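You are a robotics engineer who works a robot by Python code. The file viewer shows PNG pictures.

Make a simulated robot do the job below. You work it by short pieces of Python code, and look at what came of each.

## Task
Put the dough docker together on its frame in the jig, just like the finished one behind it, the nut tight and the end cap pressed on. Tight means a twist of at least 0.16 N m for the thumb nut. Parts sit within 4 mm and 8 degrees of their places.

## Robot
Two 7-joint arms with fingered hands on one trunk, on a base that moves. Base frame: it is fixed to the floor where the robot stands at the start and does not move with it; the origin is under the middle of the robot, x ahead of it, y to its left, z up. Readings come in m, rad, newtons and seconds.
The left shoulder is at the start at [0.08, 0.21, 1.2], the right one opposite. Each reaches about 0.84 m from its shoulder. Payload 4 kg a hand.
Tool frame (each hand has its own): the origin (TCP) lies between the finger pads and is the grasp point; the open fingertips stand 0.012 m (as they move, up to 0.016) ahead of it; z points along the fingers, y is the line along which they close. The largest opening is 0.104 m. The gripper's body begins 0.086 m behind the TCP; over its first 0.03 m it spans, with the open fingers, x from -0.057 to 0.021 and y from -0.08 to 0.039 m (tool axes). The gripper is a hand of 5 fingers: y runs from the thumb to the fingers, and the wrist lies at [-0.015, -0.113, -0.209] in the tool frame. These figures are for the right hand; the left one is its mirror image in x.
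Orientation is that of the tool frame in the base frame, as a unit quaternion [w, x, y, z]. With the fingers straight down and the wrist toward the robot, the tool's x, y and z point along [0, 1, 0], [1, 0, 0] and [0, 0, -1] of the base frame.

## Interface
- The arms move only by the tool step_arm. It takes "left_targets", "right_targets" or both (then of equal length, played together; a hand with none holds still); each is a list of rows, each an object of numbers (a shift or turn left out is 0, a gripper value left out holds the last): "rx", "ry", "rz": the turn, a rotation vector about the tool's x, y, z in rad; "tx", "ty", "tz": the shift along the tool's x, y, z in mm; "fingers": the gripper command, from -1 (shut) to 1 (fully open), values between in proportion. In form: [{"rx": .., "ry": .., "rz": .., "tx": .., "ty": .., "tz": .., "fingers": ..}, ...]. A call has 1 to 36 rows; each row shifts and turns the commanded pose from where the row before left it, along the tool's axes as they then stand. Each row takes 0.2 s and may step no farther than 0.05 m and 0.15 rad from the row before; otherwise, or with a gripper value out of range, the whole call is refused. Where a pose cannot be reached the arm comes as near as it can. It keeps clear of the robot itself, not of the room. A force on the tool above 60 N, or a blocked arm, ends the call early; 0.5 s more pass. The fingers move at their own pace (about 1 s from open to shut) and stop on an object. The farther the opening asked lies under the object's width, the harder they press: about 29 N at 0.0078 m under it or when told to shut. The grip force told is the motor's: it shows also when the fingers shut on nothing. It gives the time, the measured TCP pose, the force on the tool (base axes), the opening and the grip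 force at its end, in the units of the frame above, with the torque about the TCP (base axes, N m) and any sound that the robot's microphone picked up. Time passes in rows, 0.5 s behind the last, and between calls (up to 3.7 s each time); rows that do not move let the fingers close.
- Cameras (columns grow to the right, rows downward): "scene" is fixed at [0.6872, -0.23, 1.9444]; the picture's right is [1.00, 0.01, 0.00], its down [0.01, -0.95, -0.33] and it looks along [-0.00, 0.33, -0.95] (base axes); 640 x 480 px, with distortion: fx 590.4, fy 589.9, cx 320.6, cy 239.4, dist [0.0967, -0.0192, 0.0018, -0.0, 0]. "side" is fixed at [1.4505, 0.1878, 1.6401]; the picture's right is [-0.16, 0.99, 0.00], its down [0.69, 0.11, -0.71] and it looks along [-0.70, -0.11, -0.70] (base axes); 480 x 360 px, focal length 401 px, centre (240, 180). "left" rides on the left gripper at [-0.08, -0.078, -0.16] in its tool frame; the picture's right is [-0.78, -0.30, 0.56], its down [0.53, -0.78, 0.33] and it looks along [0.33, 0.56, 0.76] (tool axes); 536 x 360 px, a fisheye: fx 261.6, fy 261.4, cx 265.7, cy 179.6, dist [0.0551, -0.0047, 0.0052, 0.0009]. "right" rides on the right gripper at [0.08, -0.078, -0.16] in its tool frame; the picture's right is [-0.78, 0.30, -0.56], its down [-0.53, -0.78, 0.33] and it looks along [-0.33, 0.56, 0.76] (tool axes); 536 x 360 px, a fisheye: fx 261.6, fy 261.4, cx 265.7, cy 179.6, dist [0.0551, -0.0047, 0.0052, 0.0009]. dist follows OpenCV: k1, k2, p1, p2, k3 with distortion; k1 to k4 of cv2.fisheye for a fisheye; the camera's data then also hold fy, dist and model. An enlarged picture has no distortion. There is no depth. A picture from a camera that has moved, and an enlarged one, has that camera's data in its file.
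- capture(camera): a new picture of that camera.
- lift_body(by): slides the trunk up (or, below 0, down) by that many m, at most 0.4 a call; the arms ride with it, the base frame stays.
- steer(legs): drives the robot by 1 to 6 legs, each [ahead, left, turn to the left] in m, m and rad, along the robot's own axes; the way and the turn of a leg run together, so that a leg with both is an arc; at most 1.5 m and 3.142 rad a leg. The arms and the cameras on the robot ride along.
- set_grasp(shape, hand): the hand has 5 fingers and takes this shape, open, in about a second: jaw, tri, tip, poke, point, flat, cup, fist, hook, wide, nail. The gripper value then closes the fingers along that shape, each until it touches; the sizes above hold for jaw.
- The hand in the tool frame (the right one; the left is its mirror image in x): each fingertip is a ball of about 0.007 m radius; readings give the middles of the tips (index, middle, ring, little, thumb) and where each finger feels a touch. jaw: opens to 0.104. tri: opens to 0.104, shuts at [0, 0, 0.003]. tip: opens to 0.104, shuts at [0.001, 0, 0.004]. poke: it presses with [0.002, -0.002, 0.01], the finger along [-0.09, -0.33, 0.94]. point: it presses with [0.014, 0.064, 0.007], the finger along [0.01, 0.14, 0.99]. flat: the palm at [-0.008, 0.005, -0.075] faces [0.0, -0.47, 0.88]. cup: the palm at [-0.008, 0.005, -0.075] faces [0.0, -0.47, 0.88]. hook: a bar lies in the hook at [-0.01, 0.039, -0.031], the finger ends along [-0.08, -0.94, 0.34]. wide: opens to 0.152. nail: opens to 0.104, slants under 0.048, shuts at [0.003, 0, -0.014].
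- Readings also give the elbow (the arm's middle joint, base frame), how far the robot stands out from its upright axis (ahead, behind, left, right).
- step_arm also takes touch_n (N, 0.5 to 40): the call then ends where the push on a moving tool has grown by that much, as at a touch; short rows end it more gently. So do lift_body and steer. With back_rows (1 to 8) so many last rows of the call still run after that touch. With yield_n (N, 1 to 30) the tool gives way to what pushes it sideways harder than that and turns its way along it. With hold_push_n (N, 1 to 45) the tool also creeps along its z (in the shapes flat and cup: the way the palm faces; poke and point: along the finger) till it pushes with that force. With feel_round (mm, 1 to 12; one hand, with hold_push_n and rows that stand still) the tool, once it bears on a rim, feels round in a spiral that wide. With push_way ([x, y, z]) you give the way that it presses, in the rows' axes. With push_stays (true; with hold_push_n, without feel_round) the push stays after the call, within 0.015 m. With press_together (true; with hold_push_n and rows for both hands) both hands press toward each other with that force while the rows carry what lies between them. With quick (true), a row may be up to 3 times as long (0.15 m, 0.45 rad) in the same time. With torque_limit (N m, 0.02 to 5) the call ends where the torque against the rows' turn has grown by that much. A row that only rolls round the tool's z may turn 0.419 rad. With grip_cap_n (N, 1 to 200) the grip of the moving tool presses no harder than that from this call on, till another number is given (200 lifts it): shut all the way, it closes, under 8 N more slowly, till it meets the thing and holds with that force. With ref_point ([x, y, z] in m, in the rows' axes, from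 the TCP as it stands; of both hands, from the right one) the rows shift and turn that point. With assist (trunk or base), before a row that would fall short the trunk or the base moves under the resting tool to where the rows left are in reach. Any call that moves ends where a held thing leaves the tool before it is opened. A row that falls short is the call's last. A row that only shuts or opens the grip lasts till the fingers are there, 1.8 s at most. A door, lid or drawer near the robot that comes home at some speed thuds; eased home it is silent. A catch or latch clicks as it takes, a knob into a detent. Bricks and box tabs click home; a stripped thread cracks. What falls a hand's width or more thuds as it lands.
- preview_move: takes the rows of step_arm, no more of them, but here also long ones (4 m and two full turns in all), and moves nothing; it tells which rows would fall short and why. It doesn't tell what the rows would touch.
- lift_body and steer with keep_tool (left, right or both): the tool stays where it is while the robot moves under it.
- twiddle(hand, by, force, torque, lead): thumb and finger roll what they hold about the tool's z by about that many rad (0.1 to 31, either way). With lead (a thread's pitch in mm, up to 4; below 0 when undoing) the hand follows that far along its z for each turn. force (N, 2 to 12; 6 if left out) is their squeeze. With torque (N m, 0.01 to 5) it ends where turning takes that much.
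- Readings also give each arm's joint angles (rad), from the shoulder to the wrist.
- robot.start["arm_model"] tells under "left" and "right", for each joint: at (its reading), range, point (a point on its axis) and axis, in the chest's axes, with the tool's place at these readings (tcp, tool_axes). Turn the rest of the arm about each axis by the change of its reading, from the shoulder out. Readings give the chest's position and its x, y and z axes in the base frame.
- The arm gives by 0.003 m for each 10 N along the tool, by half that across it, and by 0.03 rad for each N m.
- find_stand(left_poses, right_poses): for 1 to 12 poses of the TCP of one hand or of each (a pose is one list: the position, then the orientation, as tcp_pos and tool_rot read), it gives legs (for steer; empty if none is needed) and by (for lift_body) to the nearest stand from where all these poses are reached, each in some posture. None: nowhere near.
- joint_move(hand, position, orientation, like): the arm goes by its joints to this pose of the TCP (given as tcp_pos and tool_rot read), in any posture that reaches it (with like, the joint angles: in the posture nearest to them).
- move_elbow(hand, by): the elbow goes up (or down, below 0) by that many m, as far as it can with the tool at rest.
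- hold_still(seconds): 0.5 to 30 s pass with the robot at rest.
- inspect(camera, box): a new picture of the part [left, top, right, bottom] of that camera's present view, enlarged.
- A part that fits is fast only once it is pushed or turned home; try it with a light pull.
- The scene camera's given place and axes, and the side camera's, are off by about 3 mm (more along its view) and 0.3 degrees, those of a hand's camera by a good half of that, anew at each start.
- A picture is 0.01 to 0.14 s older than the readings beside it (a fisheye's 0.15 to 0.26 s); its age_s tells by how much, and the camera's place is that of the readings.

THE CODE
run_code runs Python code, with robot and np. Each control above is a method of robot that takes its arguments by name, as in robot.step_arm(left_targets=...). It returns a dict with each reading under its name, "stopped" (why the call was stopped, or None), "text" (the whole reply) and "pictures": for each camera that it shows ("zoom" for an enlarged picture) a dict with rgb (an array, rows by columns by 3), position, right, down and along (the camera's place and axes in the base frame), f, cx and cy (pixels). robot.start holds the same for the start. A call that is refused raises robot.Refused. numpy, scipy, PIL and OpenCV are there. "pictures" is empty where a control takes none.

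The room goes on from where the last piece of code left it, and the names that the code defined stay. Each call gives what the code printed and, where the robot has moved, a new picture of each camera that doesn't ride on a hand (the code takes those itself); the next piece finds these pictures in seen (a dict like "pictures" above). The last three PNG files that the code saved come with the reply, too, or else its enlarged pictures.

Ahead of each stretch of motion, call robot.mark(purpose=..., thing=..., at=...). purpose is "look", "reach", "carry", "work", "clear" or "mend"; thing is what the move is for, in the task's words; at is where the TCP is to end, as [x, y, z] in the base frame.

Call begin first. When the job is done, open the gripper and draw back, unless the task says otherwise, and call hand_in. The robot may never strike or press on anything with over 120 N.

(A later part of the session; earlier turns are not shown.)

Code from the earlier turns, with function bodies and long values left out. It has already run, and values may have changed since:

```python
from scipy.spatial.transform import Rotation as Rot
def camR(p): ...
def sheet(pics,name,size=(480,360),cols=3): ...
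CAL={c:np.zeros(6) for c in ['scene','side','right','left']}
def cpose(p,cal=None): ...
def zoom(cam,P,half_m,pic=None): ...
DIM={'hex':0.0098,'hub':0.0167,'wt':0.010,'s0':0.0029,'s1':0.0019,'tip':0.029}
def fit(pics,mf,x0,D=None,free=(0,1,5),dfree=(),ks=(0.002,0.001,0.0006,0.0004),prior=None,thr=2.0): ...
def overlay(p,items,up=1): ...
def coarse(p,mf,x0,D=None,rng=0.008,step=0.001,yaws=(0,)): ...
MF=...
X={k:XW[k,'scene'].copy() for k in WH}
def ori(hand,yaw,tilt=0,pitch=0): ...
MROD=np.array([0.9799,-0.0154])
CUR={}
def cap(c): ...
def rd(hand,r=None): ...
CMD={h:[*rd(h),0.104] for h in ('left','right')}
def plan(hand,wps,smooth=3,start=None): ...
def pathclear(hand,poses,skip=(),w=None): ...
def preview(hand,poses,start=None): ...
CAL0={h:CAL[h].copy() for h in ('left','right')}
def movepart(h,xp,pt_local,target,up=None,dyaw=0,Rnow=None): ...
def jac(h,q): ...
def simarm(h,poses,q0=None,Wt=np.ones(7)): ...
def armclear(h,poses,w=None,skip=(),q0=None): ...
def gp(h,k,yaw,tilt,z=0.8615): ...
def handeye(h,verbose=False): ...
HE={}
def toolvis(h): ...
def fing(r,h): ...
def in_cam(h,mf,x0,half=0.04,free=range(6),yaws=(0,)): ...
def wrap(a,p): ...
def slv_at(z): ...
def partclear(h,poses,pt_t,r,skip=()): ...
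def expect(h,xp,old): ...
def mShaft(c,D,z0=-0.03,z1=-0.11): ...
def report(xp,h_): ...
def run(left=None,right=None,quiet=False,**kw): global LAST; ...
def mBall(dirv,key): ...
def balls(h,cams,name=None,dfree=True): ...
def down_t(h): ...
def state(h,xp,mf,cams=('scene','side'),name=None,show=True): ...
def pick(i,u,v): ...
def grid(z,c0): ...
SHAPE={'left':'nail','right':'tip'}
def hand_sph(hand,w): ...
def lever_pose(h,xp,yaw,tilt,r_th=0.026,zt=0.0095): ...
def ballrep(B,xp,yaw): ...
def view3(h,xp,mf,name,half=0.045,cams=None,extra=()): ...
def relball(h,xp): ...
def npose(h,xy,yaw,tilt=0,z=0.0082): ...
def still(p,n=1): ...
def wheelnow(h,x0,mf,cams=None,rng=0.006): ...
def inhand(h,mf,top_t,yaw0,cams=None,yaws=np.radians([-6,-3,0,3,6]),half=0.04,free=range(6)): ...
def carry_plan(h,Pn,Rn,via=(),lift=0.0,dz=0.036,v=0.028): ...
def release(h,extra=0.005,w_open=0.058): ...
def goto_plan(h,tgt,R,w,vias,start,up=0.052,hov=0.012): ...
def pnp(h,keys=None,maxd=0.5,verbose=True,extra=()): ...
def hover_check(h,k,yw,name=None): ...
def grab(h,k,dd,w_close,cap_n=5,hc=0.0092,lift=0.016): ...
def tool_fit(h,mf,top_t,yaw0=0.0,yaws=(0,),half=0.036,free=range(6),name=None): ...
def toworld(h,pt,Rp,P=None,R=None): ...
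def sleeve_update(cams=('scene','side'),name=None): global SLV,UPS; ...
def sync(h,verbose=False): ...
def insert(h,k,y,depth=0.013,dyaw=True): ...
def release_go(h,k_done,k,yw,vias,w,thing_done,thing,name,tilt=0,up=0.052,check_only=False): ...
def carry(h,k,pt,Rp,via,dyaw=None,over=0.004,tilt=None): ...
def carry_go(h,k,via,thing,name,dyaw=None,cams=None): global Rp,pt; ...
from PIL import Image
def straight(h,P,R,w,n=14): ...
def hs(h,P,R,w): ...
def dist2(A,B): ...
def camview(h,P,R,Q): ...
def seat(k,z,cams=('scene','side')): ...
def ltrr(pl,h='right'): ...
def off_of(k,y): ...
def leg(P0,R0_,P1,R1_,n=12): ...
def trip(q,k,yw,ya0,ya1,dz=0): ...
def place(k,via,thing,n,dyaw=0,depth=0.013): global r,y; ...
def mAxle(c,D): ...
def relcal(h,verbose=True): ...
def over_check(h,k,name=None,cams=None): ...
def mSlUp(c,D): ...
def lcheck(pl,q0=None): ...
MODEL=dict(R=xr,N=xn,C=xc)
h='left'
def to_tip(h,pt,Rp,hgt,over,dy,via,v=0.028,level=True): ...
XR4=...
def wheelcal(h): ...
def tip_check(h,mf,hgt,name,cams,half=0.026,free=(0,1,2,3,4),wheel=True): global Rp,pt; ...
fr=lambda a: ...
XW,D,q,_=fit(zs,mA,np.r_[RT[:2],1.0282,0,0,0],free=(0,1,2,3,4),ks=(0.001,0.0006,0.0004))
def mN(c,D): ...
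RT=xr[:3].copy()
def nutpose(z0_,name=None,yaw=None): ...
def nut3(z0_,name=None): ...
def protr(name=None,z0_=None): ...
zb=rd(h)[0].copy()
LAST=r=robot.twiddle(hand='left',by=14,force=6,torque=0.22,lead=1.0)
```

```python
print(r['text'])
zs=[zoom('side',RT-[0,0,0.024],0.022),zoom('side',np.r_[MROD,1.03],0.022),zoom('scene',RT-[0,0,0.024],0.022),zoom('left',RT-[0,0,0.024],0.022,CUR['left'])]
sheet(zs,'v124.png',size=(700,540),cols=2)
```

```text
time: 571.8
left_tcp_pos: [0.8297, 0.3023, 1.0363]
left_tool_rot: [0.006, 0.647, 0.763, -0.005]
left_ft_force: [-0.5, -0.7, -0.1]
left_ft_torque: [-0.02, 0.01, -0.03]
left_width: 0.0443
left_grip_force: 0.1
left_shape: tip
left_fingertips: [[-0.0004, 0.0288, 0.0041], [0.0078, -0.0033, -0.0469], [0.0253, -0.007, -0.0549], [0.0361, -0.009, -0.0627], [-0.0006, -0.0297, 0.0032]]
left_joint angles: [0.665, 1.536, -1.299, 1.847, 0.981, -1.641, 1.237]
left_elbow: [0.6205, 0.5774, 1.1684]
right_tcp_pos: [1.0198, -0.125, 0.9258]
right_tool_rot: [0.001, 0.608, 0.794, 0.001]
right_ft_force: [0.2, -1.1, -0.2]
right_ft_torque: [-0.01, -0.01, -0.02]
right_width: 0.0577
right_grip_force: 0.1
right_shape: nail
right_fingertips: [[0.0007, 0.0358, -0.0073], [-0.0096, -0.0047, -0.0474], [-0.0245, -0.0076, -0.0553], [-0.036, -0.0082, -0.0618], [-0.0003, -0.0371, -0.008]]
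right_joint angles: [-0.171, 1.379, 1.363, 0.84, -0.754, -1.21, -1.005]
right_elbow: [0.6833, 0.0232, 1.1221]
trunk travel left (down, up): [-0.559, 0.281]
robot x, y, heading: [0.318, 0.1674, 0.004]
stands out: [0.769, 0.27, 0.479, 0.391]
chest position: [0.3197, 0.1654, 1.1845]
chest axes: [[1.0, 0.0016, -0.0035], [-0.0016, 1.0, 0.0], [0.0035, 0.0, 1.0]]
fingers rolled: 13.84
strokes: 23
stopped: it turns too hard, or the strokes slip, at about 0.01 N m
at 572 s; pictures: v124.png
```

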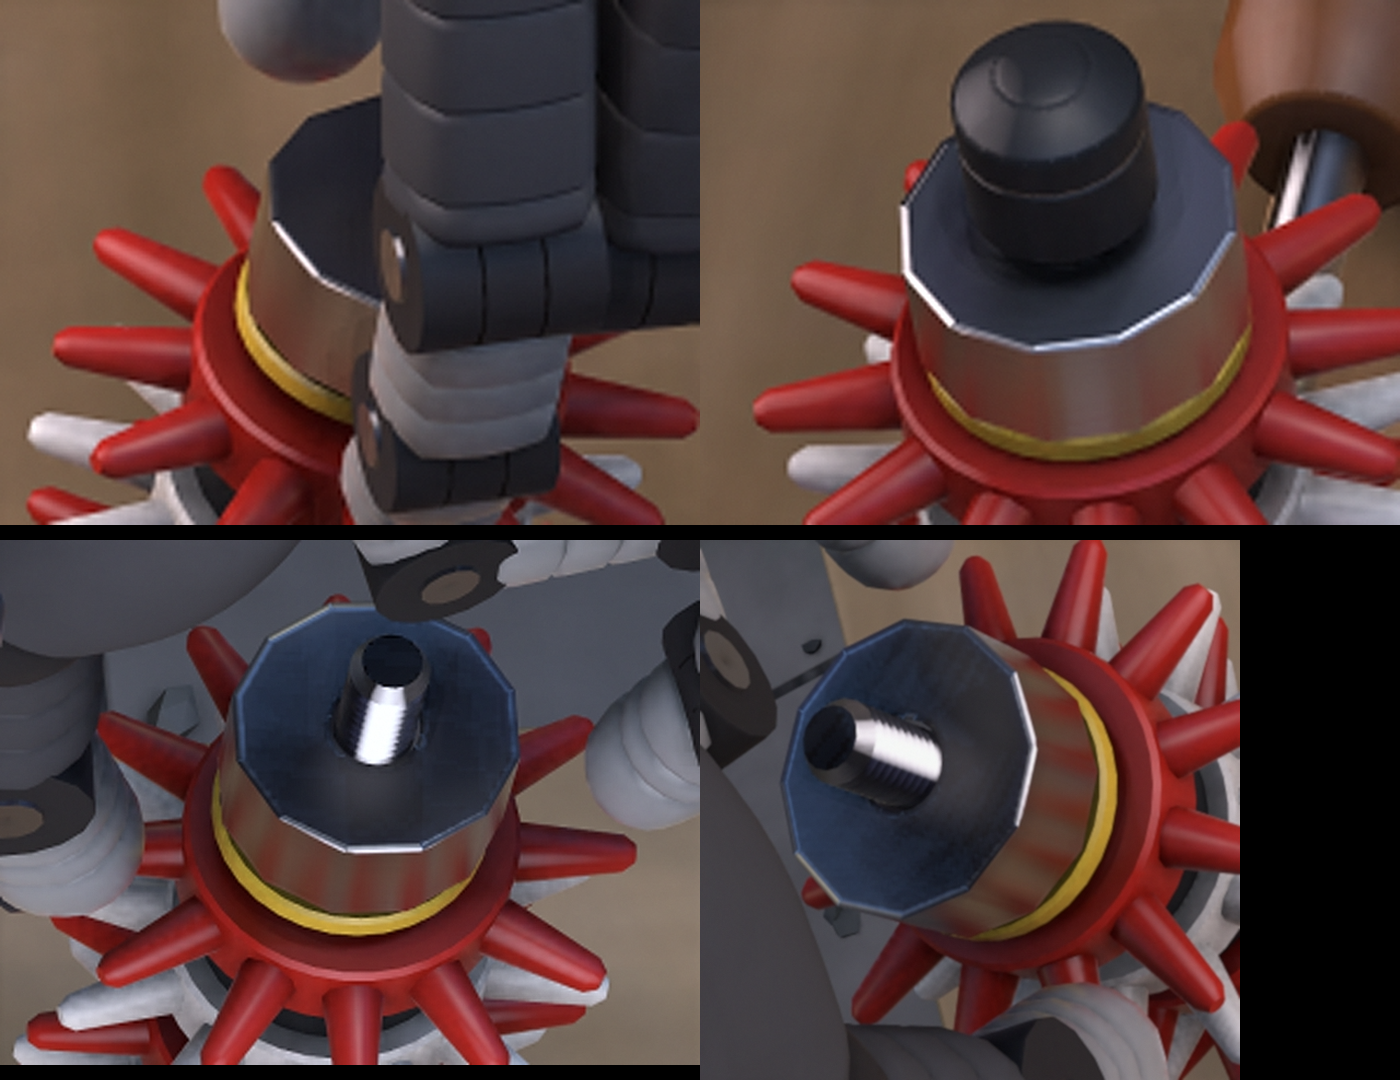

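```python
sync(h,True); print(CMD[h][0],np.degrees(np.arctan2(CMD[h][1][1,1],CMD[h][1][0,1])),CMD[h][1][:,2])
CMD[h][2]=0.044
cap(h); CAL[h]=CAL0[h].copy()
p2,R2,x=tool_fit(h,mN,[0.002,0.0,-0.004],np.radians(18),yaws=np.radians([-4,0,4]),half=0.026,name='v125.png')
Pm,Rm=rd(h); print('nut in reading frame',np.round(Pm+Rm@p2,4),'yaw',np.degrees(toworld(h,p2,R2)[5]))
print(preview(h,[tuple(CMD[h])])[:100]); print([l for l in LAST['text'].split('\n') if 'allow' in l])
```

```text
sync left meas-cmd [-0.1 -0.8 -1.8] [-5.3 -0.4  5.6]
[0.8298 0.3031 1.0381] 9.087028014495724 [ 0.0022 -0.0101 -0.9999]
  in hand: top [ 1.6  0.2 -5.2] axis [-0.073 -0.006 -0.997] [(51, 73, 0.08)]
nut in reading frame [0.8297 0.304  1.0414] yaw 18.977953958408566
every row is in reach
left fingertips at the last pose, as now bent (base frame): [[0.858, 0.307, 1.
[]
at 572 s; pictures: scene, side, v125.png
```

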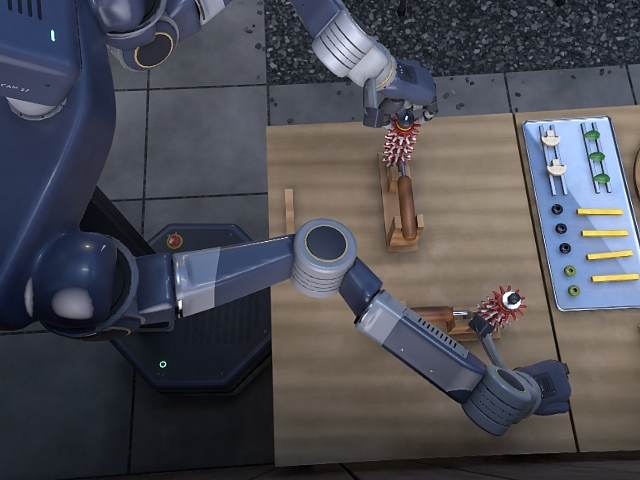

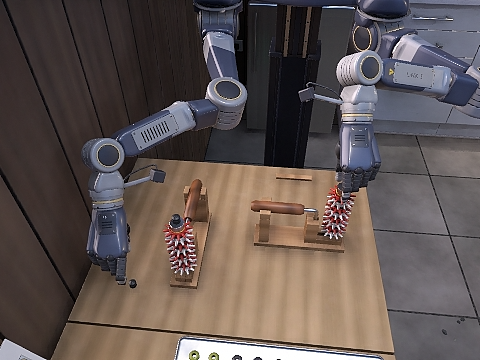

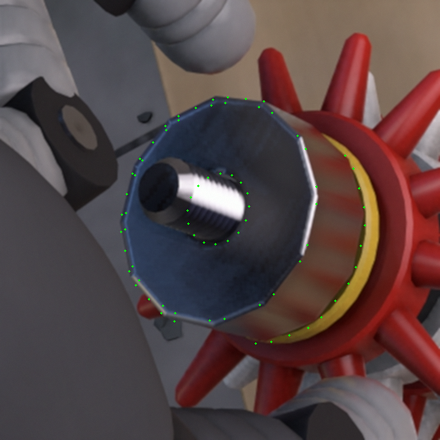

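```python
P,R,w=CMD[h]; Pn=P+R@[0.0023,0.0006,0]; Pn[2]=P[2]+0.0003; Rn=ori(h,3.5)
robot.mark(purpose='work',thing='thumb nut',at=list(map(float,Pn)))
r=run(left=[(Pn,Rn,0.036),(Pn,Rn,0.010)],grip_cap_n=14,quiet=True); fing(r,h); print(r['left_ft_force'],r['left_ft_torque'])
o0=protr()
def turn(n,step,lim):
    P,R,w=CMD[h]; R0_=rd(h)[1]
    r=run(left=[(P,R@Rot.from_rotvec([0,0,step*(i+1)]).as_matrix(),w) for i in range(n)],torque_limit=lim,quiet=True)
    print('turned',round(np.degrees(Rot.from_matrix(R0_.T@rd(h)[1]).as_rotvec()[2]),1),r['stopped'],'F',r['left_ft_force'],'T',r['left_ft_torque']); fing(r,h); return r
if r['left_grip_force']>8:
    r=turn(16,0.035,0.22)
    o1=protr('v126.png')
```

```text
w 0.0227 grip 14.5 tips [[-0.001, 0.0169, 0.0043], [0.0, -0.0194, 0.0028]] touch [[-0.0012, 0.0137, 0.0039], None, None, None, [-0.0009, -0.0151, 0.0034]] meanF None P [0.8303, 0.3052, 1.0382]
[-0.2, 0.0, 0.7] [0.01, -0.04, 0.03]
  scene rod out of nut 12.16 yaw 16.3 rod at [-1.3  0.2] [(24, 24, 0.016)] [(45, 73, 0.093)]
  left rod out of nut 11.64 yaw 16.2 rod at [-0.4  0.8] [(24, 24, 0.022)] [(45, 73, 0.085)]
turned 32.0 None F [-2.7, -1.7, -0.3] T [0.0, 0.05, 0.04]
  w 0.019 grip 14.1 tips [[-0.0013, 0.0127, 0.0029], [-0.0009, -0.0169, 0.0011]] touch [[0.001, 0.0097, 0.0028], None, None, None, [0.0011, -0.013, 0.0021]] meanF None P [0.8285, 0.3038, 1.0383]
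  scene rod out of nut 14.36 yaw 14.3 rod at [-0.7 -0.5] [(13, 24, 0.103)] [(26, 73, 0.102)]
  left rod out of nut 12.76 yaw 23.2 rod at [-0.8  0.5] [(11, 24, 0.064)] [(22, 73, 0.112)]
at 579 s; pictures: scene, side, v126.png
```

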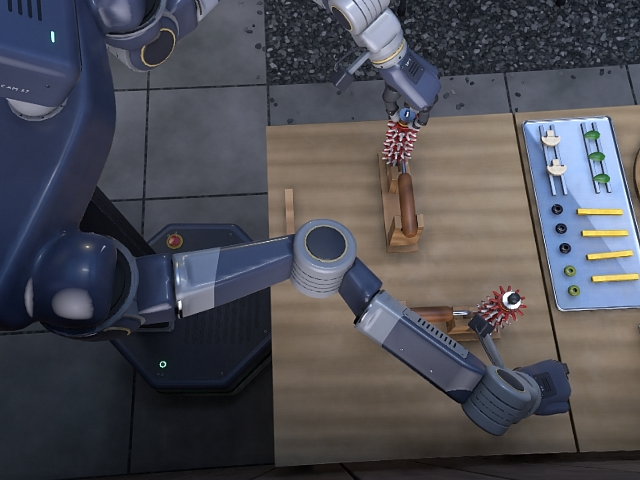

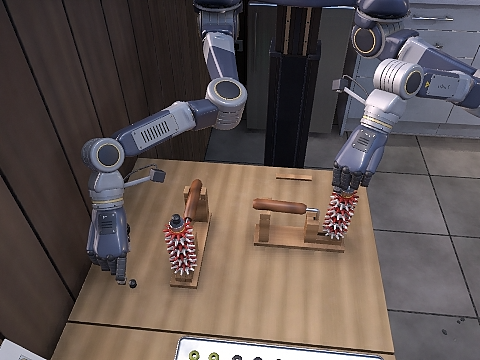

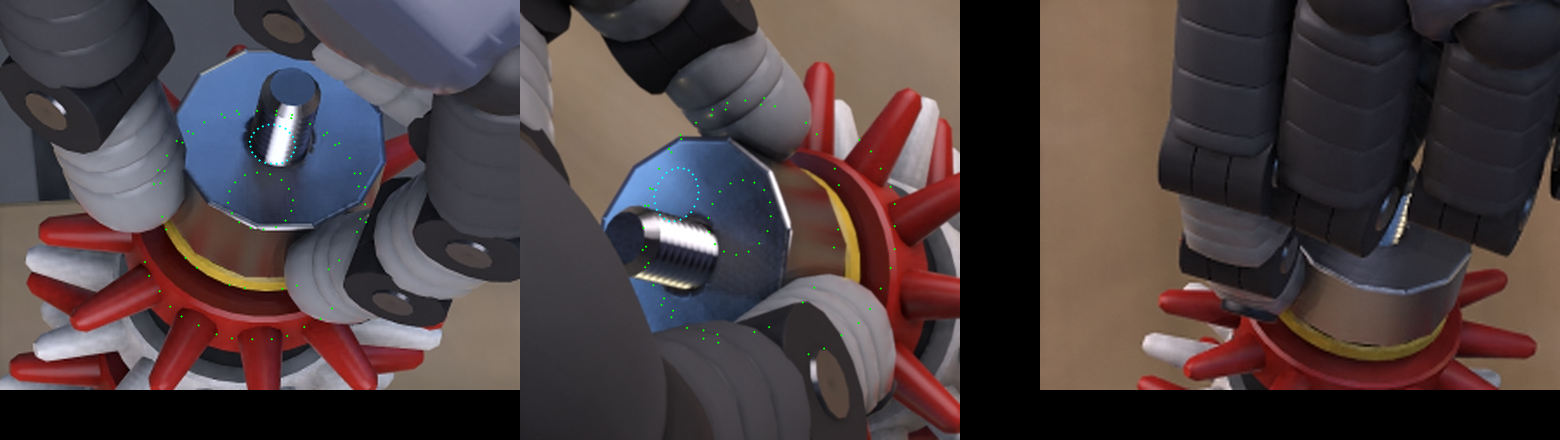

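```python
cap('scene'); cap('side')
zs=[zoom('side',np.array([0.835,0.235,0.95]),0.13),zoom('scene',np.array([0.835,0.235,0.95]),0.13),zoom('side',np.array([0.832,0.285,0.90]),0.05),zoom('scene',np.array([0.84,0.16,0.95]),0.05)]
sheet(zs,'v127.png',size=(720,540),cols=2)
z=zoom('scene',RT+[0.003,0.008,-0.005],0.02); xr=coarse(z,MF['rodflat'],X['rodflat']+[0.003,0.008,0,0,0,0],rng=0.004,step=0.0003); xr,_,qr,_=fit([z],MF['rodflat'],xr,free=(0,1),ks=(0.0005,0.0003)); print(np.round((xr[:2]-RT[:2])*1000,1),qr)
```

```text
[2.3 8.1] [(22, 24, 0.036)]
at 579 s; pictures: v127.png
```

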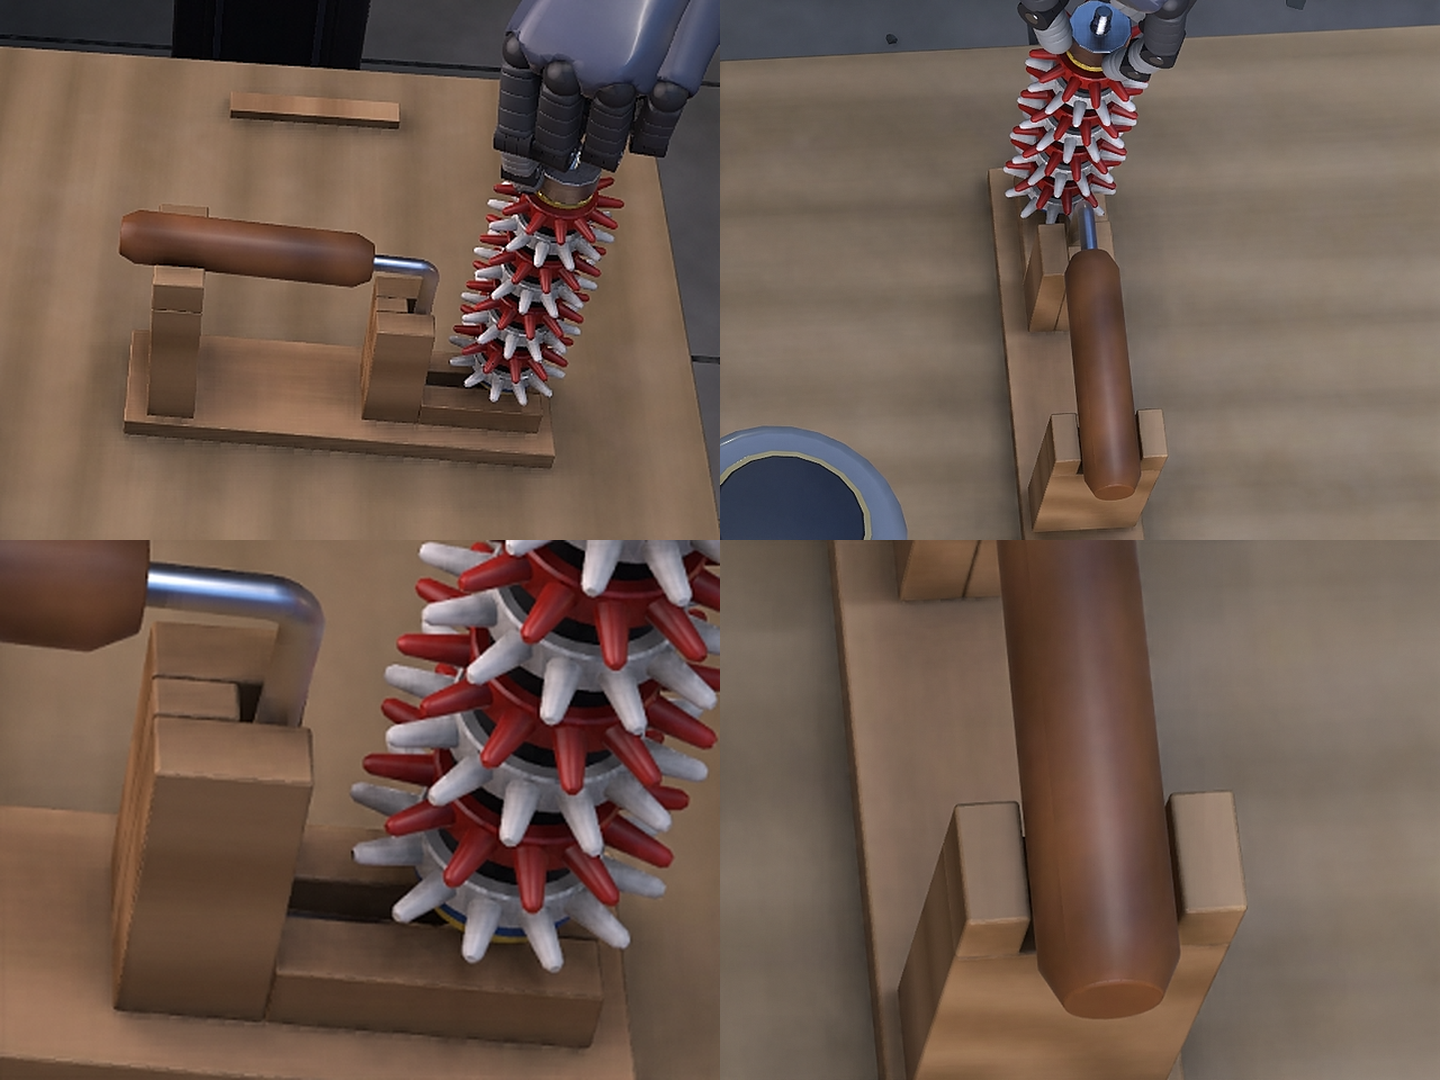

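```python
sync(h,True); P,R,w=CMD[h]
UP=np.array([0.8298,0.3050,P[2]+0.03])
robot.mark(purpose='mend',thing='thumb nut',at=list(map(float,UP)))
r=run(left=[(P,R,0.022),(P,R,0.026),(P,R,0.030),(P,R,0.037),(P,R,0.046)],quiet=True); print(r['left_ft_force'],r['text'][-100:])
pl=plan(h,[(P+[0,0,0.012],None,None,0.01),(UP,ori(h,-60),None,0.012)])
print(lcheck(pl)[1],preview(h,pl)[:25])
r=run(left=pl,quiet=True)
LAST=r=robot.set_grasp(shape='tri',hand='left'); SHAPE[h]='tri'; CMD[h][2]=0.104; sync(h,True); print(r['left_fingertips'],r['left_ft_force'])
cap('scene'); cap('side')
zs=[zoom('side',np.array([0.835,0.235,0.95]),0.13),zoom('side',RT-[0,0,0.02],0.03)]
xr,_,q,_=fit([zoom(c,RT,0.03) for c in ('scene','side')],MF['rodflat'],X['rodflat'],free=(0,1,2),ks=(0.0015,0.001,0.0006,0.0004)); print(np.round((xr[:3]-RT)*1000,2),q)
o=protr('v128b.png'); sheet(zs,'v128.png',size=(640,480),cols=2)
```

```text
sync left meas-cmd [-1.1 -1.1  0.2] [-3.9  6.9  1.6]
[-0.5, -0.4, 0.3] 0.1667, 1.1831]
chest axes: [[1.0, 0.0016, -0.0033], [-0.0016, 1.0, -0.0004], [0.0033, 0.0004, 1.0]]
n 9 margin 0.58 j6 err 0 to right arm 179 (np.float64(6.0), 'stack', 0, 9) elbow [0.59 0.6  1.14] q [ 0.78  1.46 -1.1   1.54  1.64 -1.42 -0.32] every row is in reach
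lef
  sync left meas-cmd [ 0.4 -0.4 -0. ] [ 0.1 -0.  -3.4]
[[-0.0078, 0.0591, 0.0036], [0.0088, 0.0523, 0.0035], [0.0251, -0.0067, -0.0558], [0.0362, -0.008, -0.0628], [-0.0003, -0.0594, 0.0011]] [-0.6, 0.4, -0.6]
[-0.05  1.57 -0.4 ] [(22, 24, 0.041), (17, 24, 0.063)]
  scene rod out of nut 11.83 yaw 29.5 rod at [-0.   1.3] [(23, 24, 0.034)] [(46, 73, 0.108)]
  left rod out of nut 11.74 yaw 16.5 rod at [-1.4  2.2] [(21, 24, 0.024)] [(54, 73, 0.07)]
at 584 s; pictures: scene, side, v128b.png, v128.png
```

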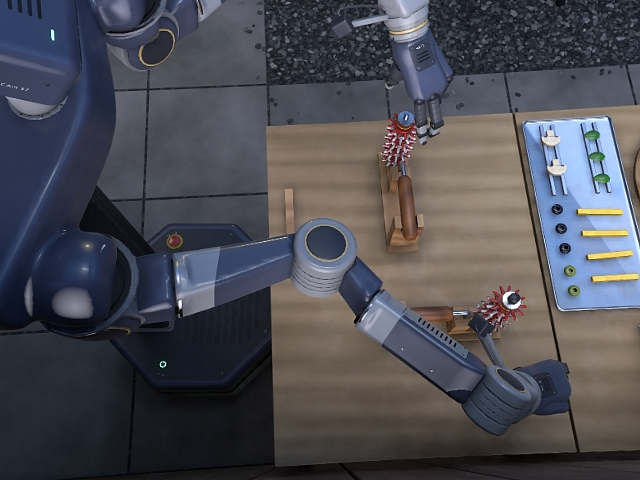

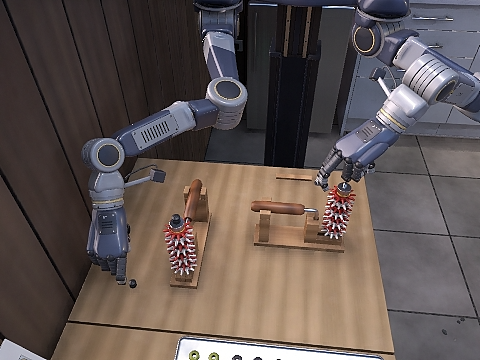

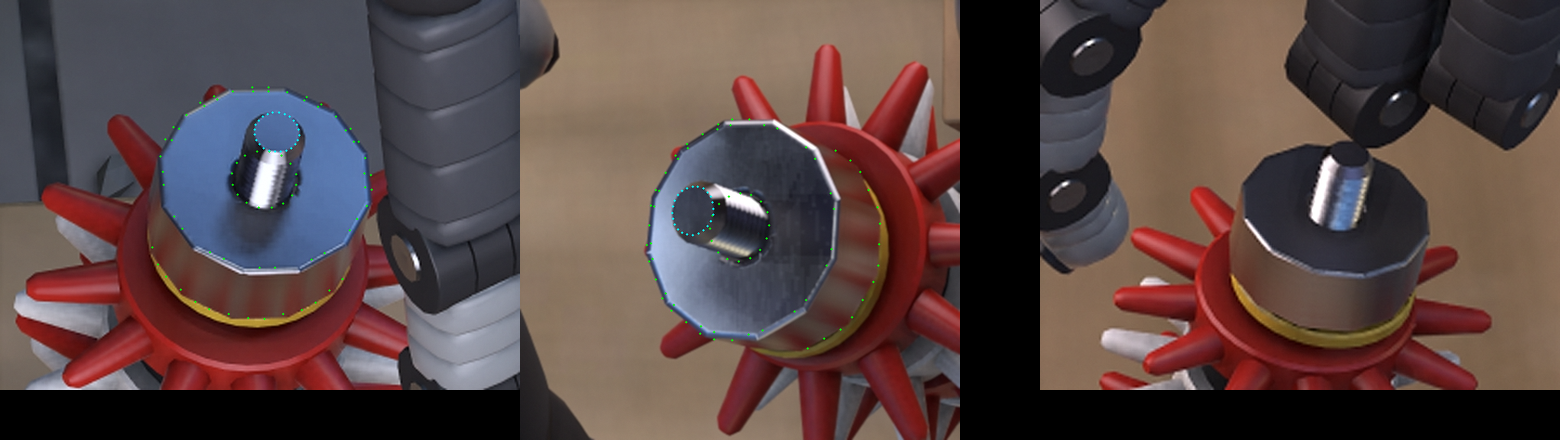

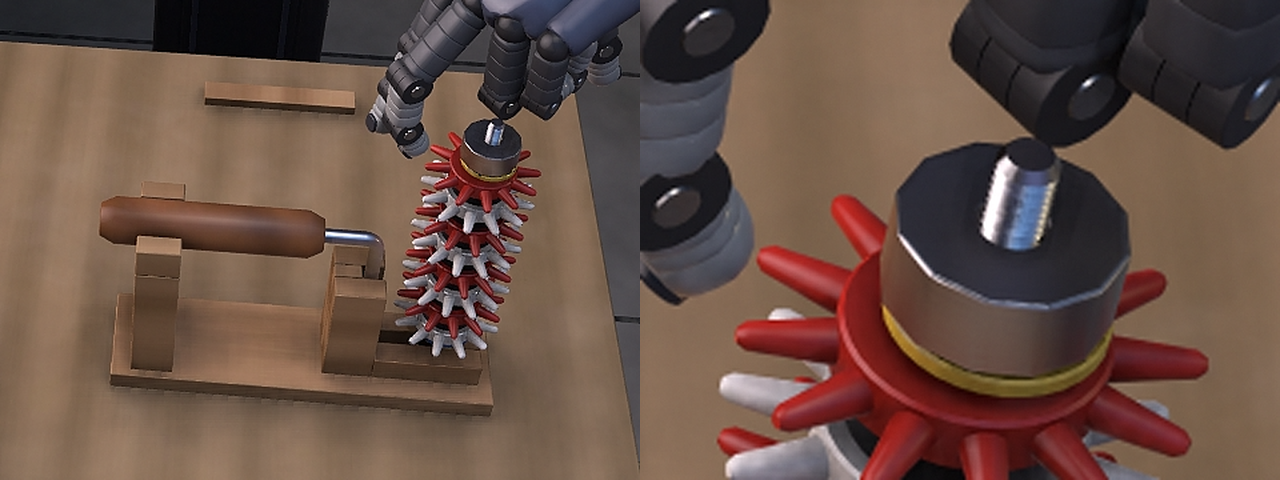

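```python
RT=xr[:3].copy(); RT[2]=1.0532; X['rodflat'][:3]=RT
pc=dict(CUR[h]); pc['cam']=h; Rc,C=cpose(pc); Rt=Rc.T@HE[h][1]; Pt=C-Rt@HE[h][0]; nutL=o[1][:3].copy()
print('nut top in tool',np.round(Rt.T@(nutL-Pt)*1000,1),'vis-read',np.round((Pt-rd(h)[0])*1000,1))
P,R,w=CMD[h]; Rn=ori(h,-58.5); lat=np.r_[nutL[:2]-(Pt+Rt@[-0.0004,0,0])[:2],0]; Pn=np.r_[P[:2]+lat[:2],1.038]; print(np.round(lat*1000,1),Pn)
robot.mark(purpose='work',thing='thumb nut',at=list(map(float,Pn)))
rows=[(P+(Pn-P)*np.array([a,a,b]),Rn,ww) for a,b,ww in ((0.6,0.15,0.08),(1,0.45,0.06),(1,0.8,0.048),(1,1,0.044))]
r=run(left=still(rows,2),quiet=True); print(r['left_fingertips'],r['left_ft_force'],r['left_tcp_pos'],r.get('left_touch'))
o=protr('v129.png'); pc=dict(CUR[h]); pc['cam']=h; Rc,C=cpose(pc); Rt=Rc.T@HE[h][1]; Pt=C-Rt@HE[h][0]; nt=Rt.T@(o[1][:3]-Pt); print('nut top in tool',np.round(nt*1000,1))
```

```text
nut top in tool [-0.3 -2.4 25.9] vis-read [ 1.   0.3 -0.3]
[-1.   2.1  0. ] [0.8287 0.3071 1.038 ]
[[-0.0086, 0.0279, 0.0043], [0.0091, 0.029, 0.004], [0.0251, -0.0067, -0.0558], [0.0362, -0.008, -0.0628], [-0.0003, -0.0284, 0.003]] [0.8, -0.1, -0.5] [0.8286, 0.3081, 1.0392] None
  scene rod out of nut 12.13 yaw 18.0 rod at [ 0.  -0.2] [(21, 24, 0.034)] [(39, 73, 0.099)]
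  left rod out of nut 11.86 yaw 16.7 rod at [-2.   1.3] [(22, 24, 0.033)] [(55, 73, 0.075)]
nut top in tool [-0.5  0.3 -3.4]
at 586 s; pictures: scene, side, v129.png
```

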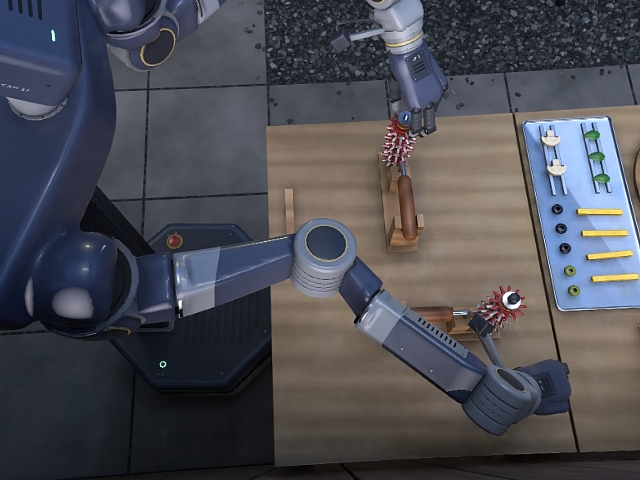

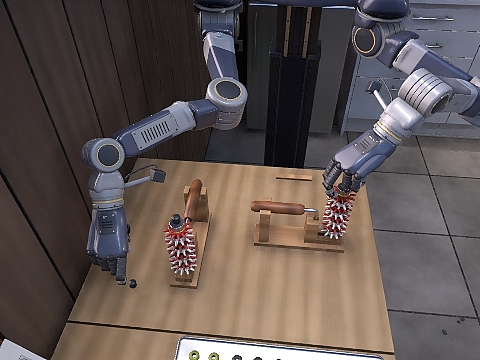

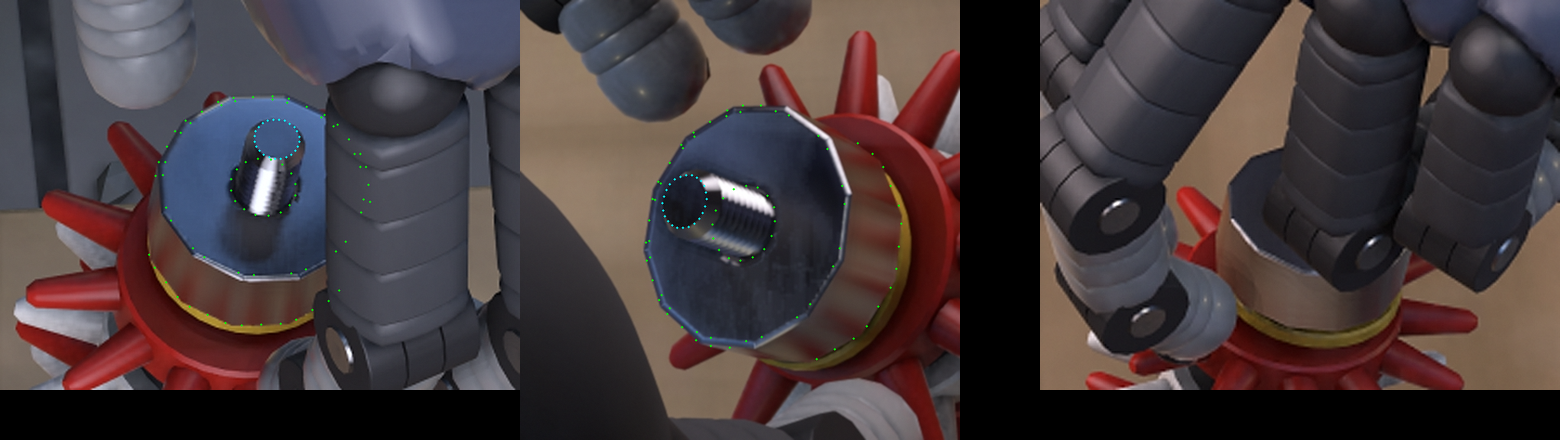

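```python
P,R,w=CMD[h]
r=run(left=[(P,R,0.008)],grip_cap_n=20,quiet=True); print(r['left_width'],r['left_grip_force'],r['left_fingertips'],r.get('left_touch'),r['left_ft_force'],r['left_ft_torque'])
o0=protr()
if r['left_grip_force']>10:
    r=turn(10,0.035,0.22); print(r['left_fingertips'],r['text'][-300:])
    o1=protr('v130.png')
```

```text
0.0209 20.2 [[-0.0095, 0.0172, 0.0043], [0.01, 0.0187, 0.0022], [0.0254, -0.0079, -0.0606], [0.0361, -0.0077, -0.067], [0.0, -0.0177, 0.003]] [[-0.0067, 0.0134, 0.0034], [0.0071, 0.0139, 0.0029], None, None, [-0.0007, -0.0135, 0.0033]] [-0.2, -0.3, -0.3] [-0.01, 0.0, -0.06]
  scene rod out of nut 11.94 yaw 28.5 rod at [ 0.4 -1. ] [(20, 24, 0.029)] [(31, 73, 0.144)]
  left rod out of nut 11.87 yaw 16.3 rod at [-1.5  0.1] [(23, 24, 0.029)] [(51, 73, 0.081)]
t=589.6 stopped=stopped in row 7 (left hand): the torque grew by the amount asked; the commanded pose is now the measured one
 left: P=[0.829  0.3076 1.0385] P-cmd=[0. 0. 0.] rot-cmd=[0. 0. 0.] F=[1.0, 0.7, 1.6] w=0.0195 grip=20.0 elbow=[0.5904, 0.5942, 1.1197]
  > left_touch: [[-0.0076, 0.0134, 0.0048], [0.0056, 0.0139, 0.0024], -, -, [-0.0023, -0.0133, 0.0039]]
turned 11.7 stopped in row 7 (left hand): the torque grew by the amount asked; the commanded pose is now the measured one F [1.0, 0.7, 1.6] T [0.02, -0.01, 0.22]
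  w 0.0195 grip 20.0 tips [[-0.0095, 0.0172, 0.0043], [-0.002, -0.0181, 0.0025]] touch [[-0.0076, 0.0134, 0.0048], [0.0056, 0.0139, 0.0024], None, None, [-0.0023, -0.0133, 0.0039]] meanF None P [0.829, 0.3076, 1.0385]
[[-0.0095, 0.0172, 0.0043], [0.0089, 0.0172, 0.0028], [0.0254, -0.004, -0.0666], [0.0363, -0.0054, -0.0707], [-0.002, -0.0181, 0.0025]] : [0.318, 0.1675, 0.004]
stands out: [0.769, 0.27, 0.503, 0.391]
chest position: [0.3202, 0.1672, 1.1839]
chest axes: [[1.0, 0.0017, -0.0033], [-0.0017, 1.0, -0.0006], [0.0033, 0.0006, 1.0]]
stopped in row 7 (left hand): the torque grew by the amount asked; the commanded pose is now the measured one
  scene rod out of nut 13.78 yaw 14.6 rod at [-1.1 -0.9] [(8, 24, 0.119)] [(28, 73, 0.079)]
  left rod out of nut 12.22 yaw 14.3 rod at [-0.7 -1.6] [(22, 24, 0.024)] [(38, 73, 0.132)]
at 590 s; pictures: scene, side, v130.png
```

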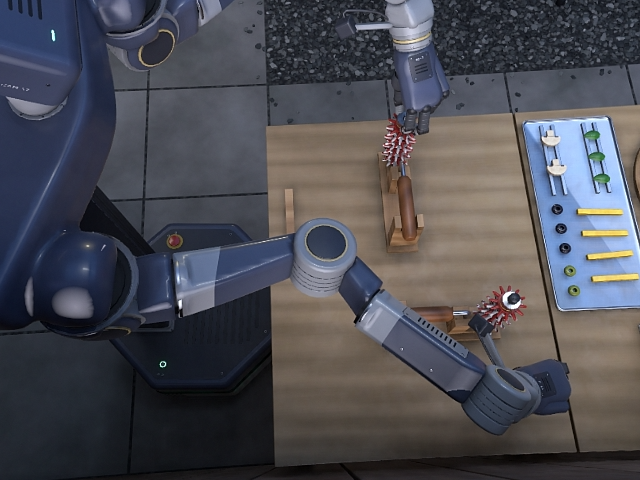

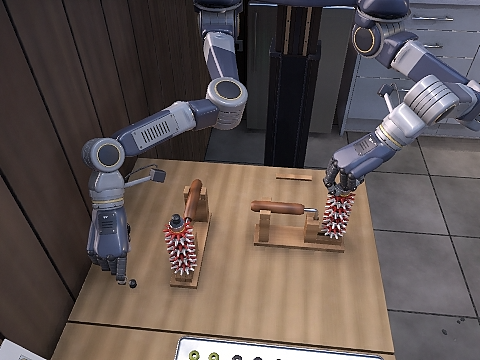

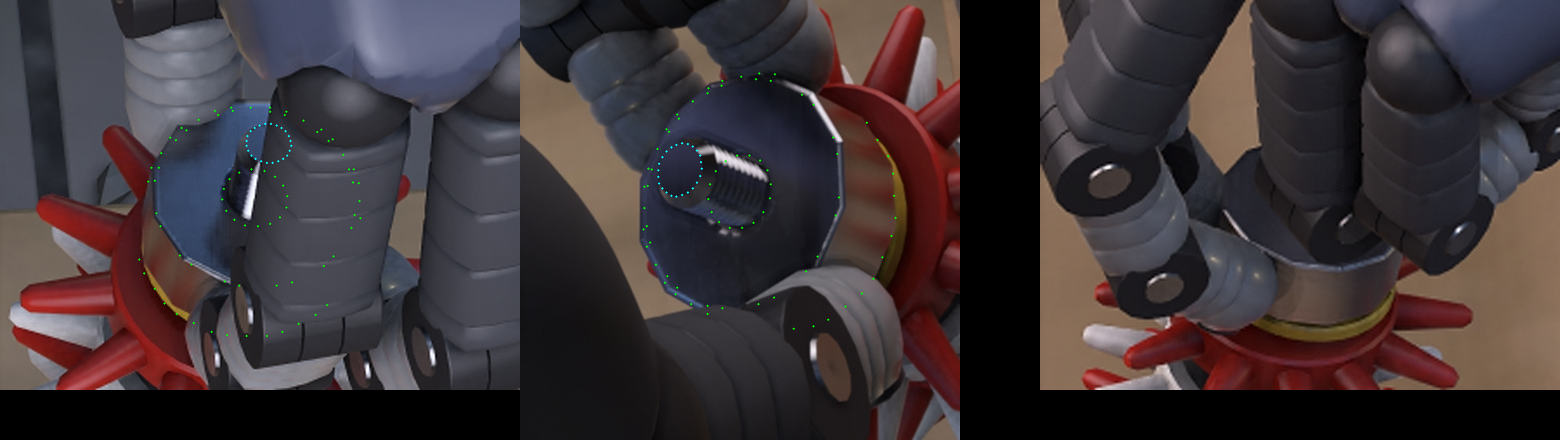

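```python
for i in range(4):
    c_=robot.capture(camera='left'); print(c_.get('time'),c_.get('left_ft_torque'),c_.get('left_ft_force'))
sync(h,True); P,R,w=CMD[h]; rl=[(P,R,0.048)]
PARK=np.array([0.87,0.47,1.02])
pl=plan(h,[(P+[0,0,0.033],None,None,0.016),(P+[0.006,0.04,0.045],None,None,0.03),(np.array([0.86,0.43,1.05]),ori(h,-75),None,0.032),(PARK,ori(h,-75),None,0.03)],start=rl[-1])
far=[p for p in pl if np.hypot(*(p[0]-P)[:2])>0.004]; print(len(pl),pathclear(h,far),armclear(h,pl)[0],preview(h,rl+pl)[:30])
Image.fromarray(seen['side']['rgb']).save('v59.png')
```

```text
None None None
None None None
None None None
None None None
  sync left meas-cmd [-0.   0.6 -0.4] [-3.   2.3  8.6]
11 (np.float64(15.6), 'rod', 0, 8) (178, 'rod', 0) every row is in reach
left fin
at 590 s; pictures: scene, side, v59.png
```

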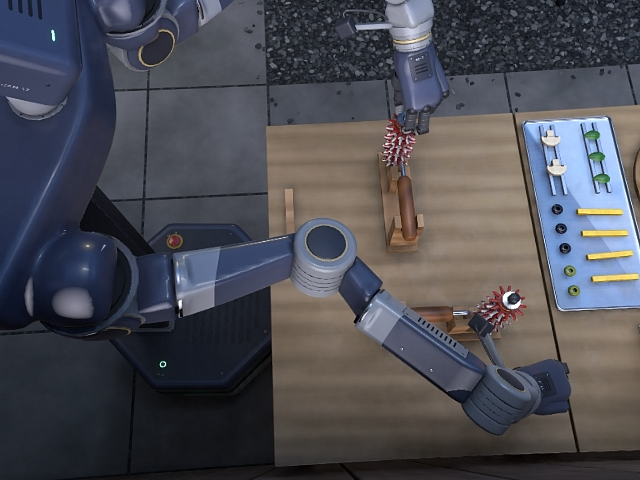

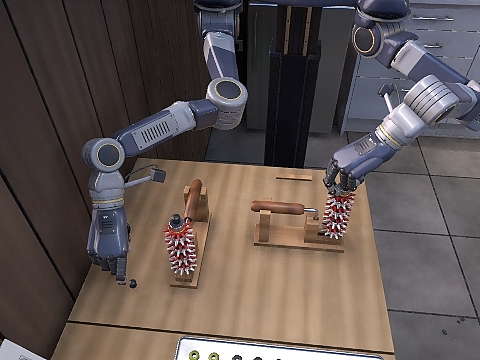

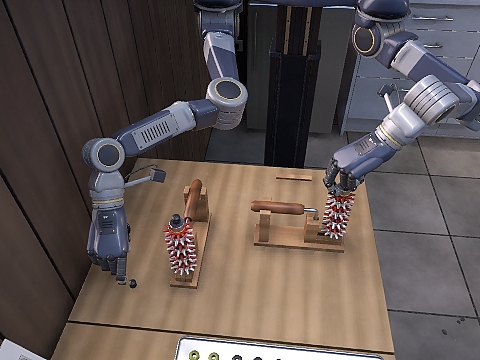

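```python
P,R,w=CMD[h]; R0_=rd(h)[1]
r=run(left=[(P,R@Rot.from_rotvec([0,0,a]).as_matrix(),w) for a in (0.02,0.04)],quiet=True)
print('turned',round(np.degrees(Rot.from_matrix(R0_.T@rd(h)[1]).as_rotvec()[2]),1),r['left_ft_torque'],r['left_ft_force'],r['left_grip_force'],r.get('left_touch')); print(r['text'][-200:])
o1=protr('v131.png')
```

```text
turned 2.3 [0.03, -0.02, 0.3] [0.6, 1.4, 0.0] 19.8 [[-0.007, 0.0132, 0.0044], [0.0062, 0.0133, 0.0035], None, None, [-0.0007, -0.0132, 0.0028]]
y, heading: [0.318, 0.1675, 0.004]
stands out: [0.769, 0.27, 0.501, 0.391]
chest position: [0.3205, 0.1672, 1.1839]
chest axes: [[1.0, 0.0017, -0.0037], [-0.0017, 1.0, -0.0006], [0.0037, 0.0006, 1.0]]
  scene rod out of nut 8.32 yaw 16.0 rod at [-2.5  2.4] [(10, 24, 0.115)] [(18, 73, 0.092)]
  left rod out of nut 12.07 yaw 12.7 rod at [-0.3 -1.2] [(21, 24, 0.022)] [(41, 73, 0.093)]
at 591 s; pictures: scene, side, v131.png
```

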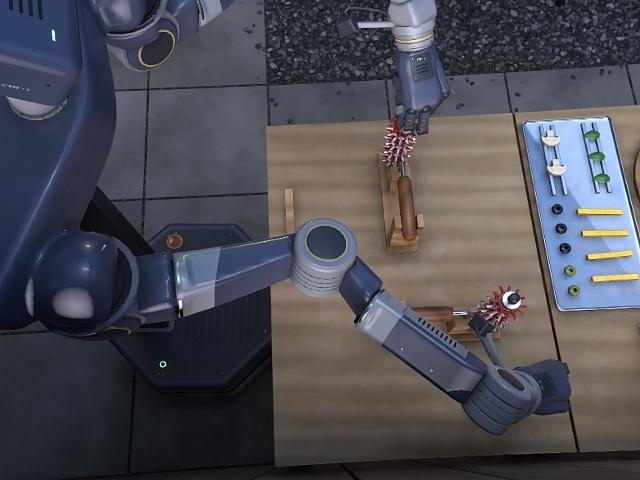

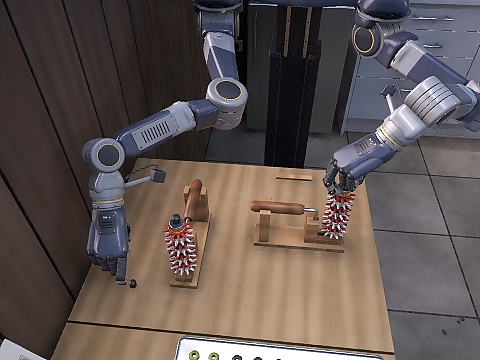

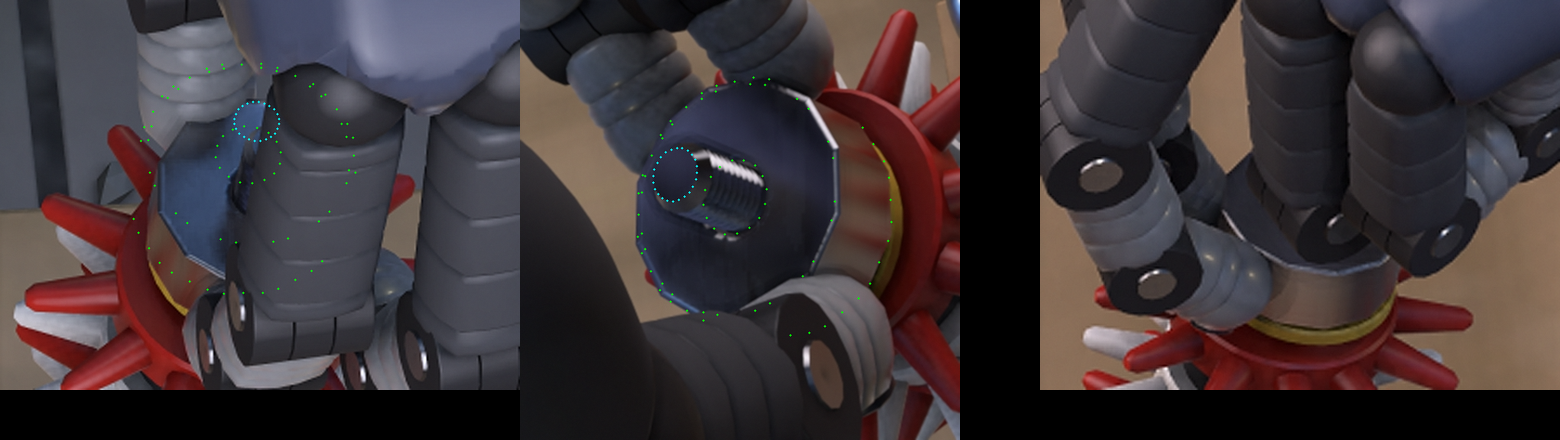

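```python
h='left'; sync(h); P,R,w=CMD[h]; rl=[(P,R,0.048)]
pl=plan(h,[(P+[0,0,0.033],None,None,0.016),(P+[0.006,0.04,0.045],None,None,0.03),(np.array([0.86,0.43,1.05]),ori(h,-75),None,0.032),(PARK,ori(h,-75),None,0.03)],start=rl[-1])
robot.mark(purpose='clear',thing='thumb nut',at=list(map(float,PARK)))
r=run(left=rl,quiet=True); print(r['left_width'],r['left_ft_torque'])
r=run(left=pl)
cap('scene'); cap('side'); cap('left')
xr,_,q,_=fit([zoom(c,RT,0.03) for c in ('scene','side')],MF['rodflat'],X['rodflat'],free=(0,1,2),ks=(0.0015,0.001,0.0006,0.0004)); print('rod',np.round(xr[:3],4),q)
zs=[zoom(c,RT-[0,0,0.016],0.026) for c in ('scene','side')]; best=None
for yw in np.radians(np.arange(0,30,5)):
    a,_,q,_=fit(zs,mN,np.r_[xr[:2],1.041,0,0,yw],free=(0,1,2,5),ks=(0.0008,0.0005,0.0004)); s=q[0][0]+q[1][0]
    if best is None or s>best[0]: best=(s,a,q)
XN=best[1]; print('nut',np.round(XN[:3],4),np.degrees(XN[5]),best[2])
b,_,q,_=fit([zoom(c,np.r_[MROD,1.037],0.026) for c in ('scene','side')],mN,MODEL['N'],free=(0,1,2,5),ks=(0.0008,0.0005,0.0004)); print('model nut',np.round(b[:3],4),q)
sheet([overlay(z,[(mN,XN,DIM),(MF['rodflat'],xr,DIM)]) for z in zs]+[zoom('left',RT-[0,0,0.016],0.03,CUR['left'])],'v132.png',size=(520,440),cols=3)
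```

```text
0.0474 [-0.01, -0.03, 0.0]
t=595.5 stopped=None
 left: P=[0.8696 0.4702 1.019 ] P-cmd=[-0.4  0.2 -1. ] rot-cmd=[1.5 4.2 1.1] F=[0.0, -0.2, 1.1] w=0.0474 grip=0.0 elbow=[0.5747, 0.6125, 1.1233]
rod [0.8315 0.3062 1.0529] [(22, 24, 0.04), (19, 24, 0.092)]
nut [0.8314 0.3064 1.0407] 10.837827770153861 [(42, 73, 0.116), (41, 73, 0.103)]
model nut [ 0.9801 -0.0153  1.0406] [(29, 73, 0.156), (38, 73, 0.099)]
at 596 s; pictures: scene, side, v132.png
```

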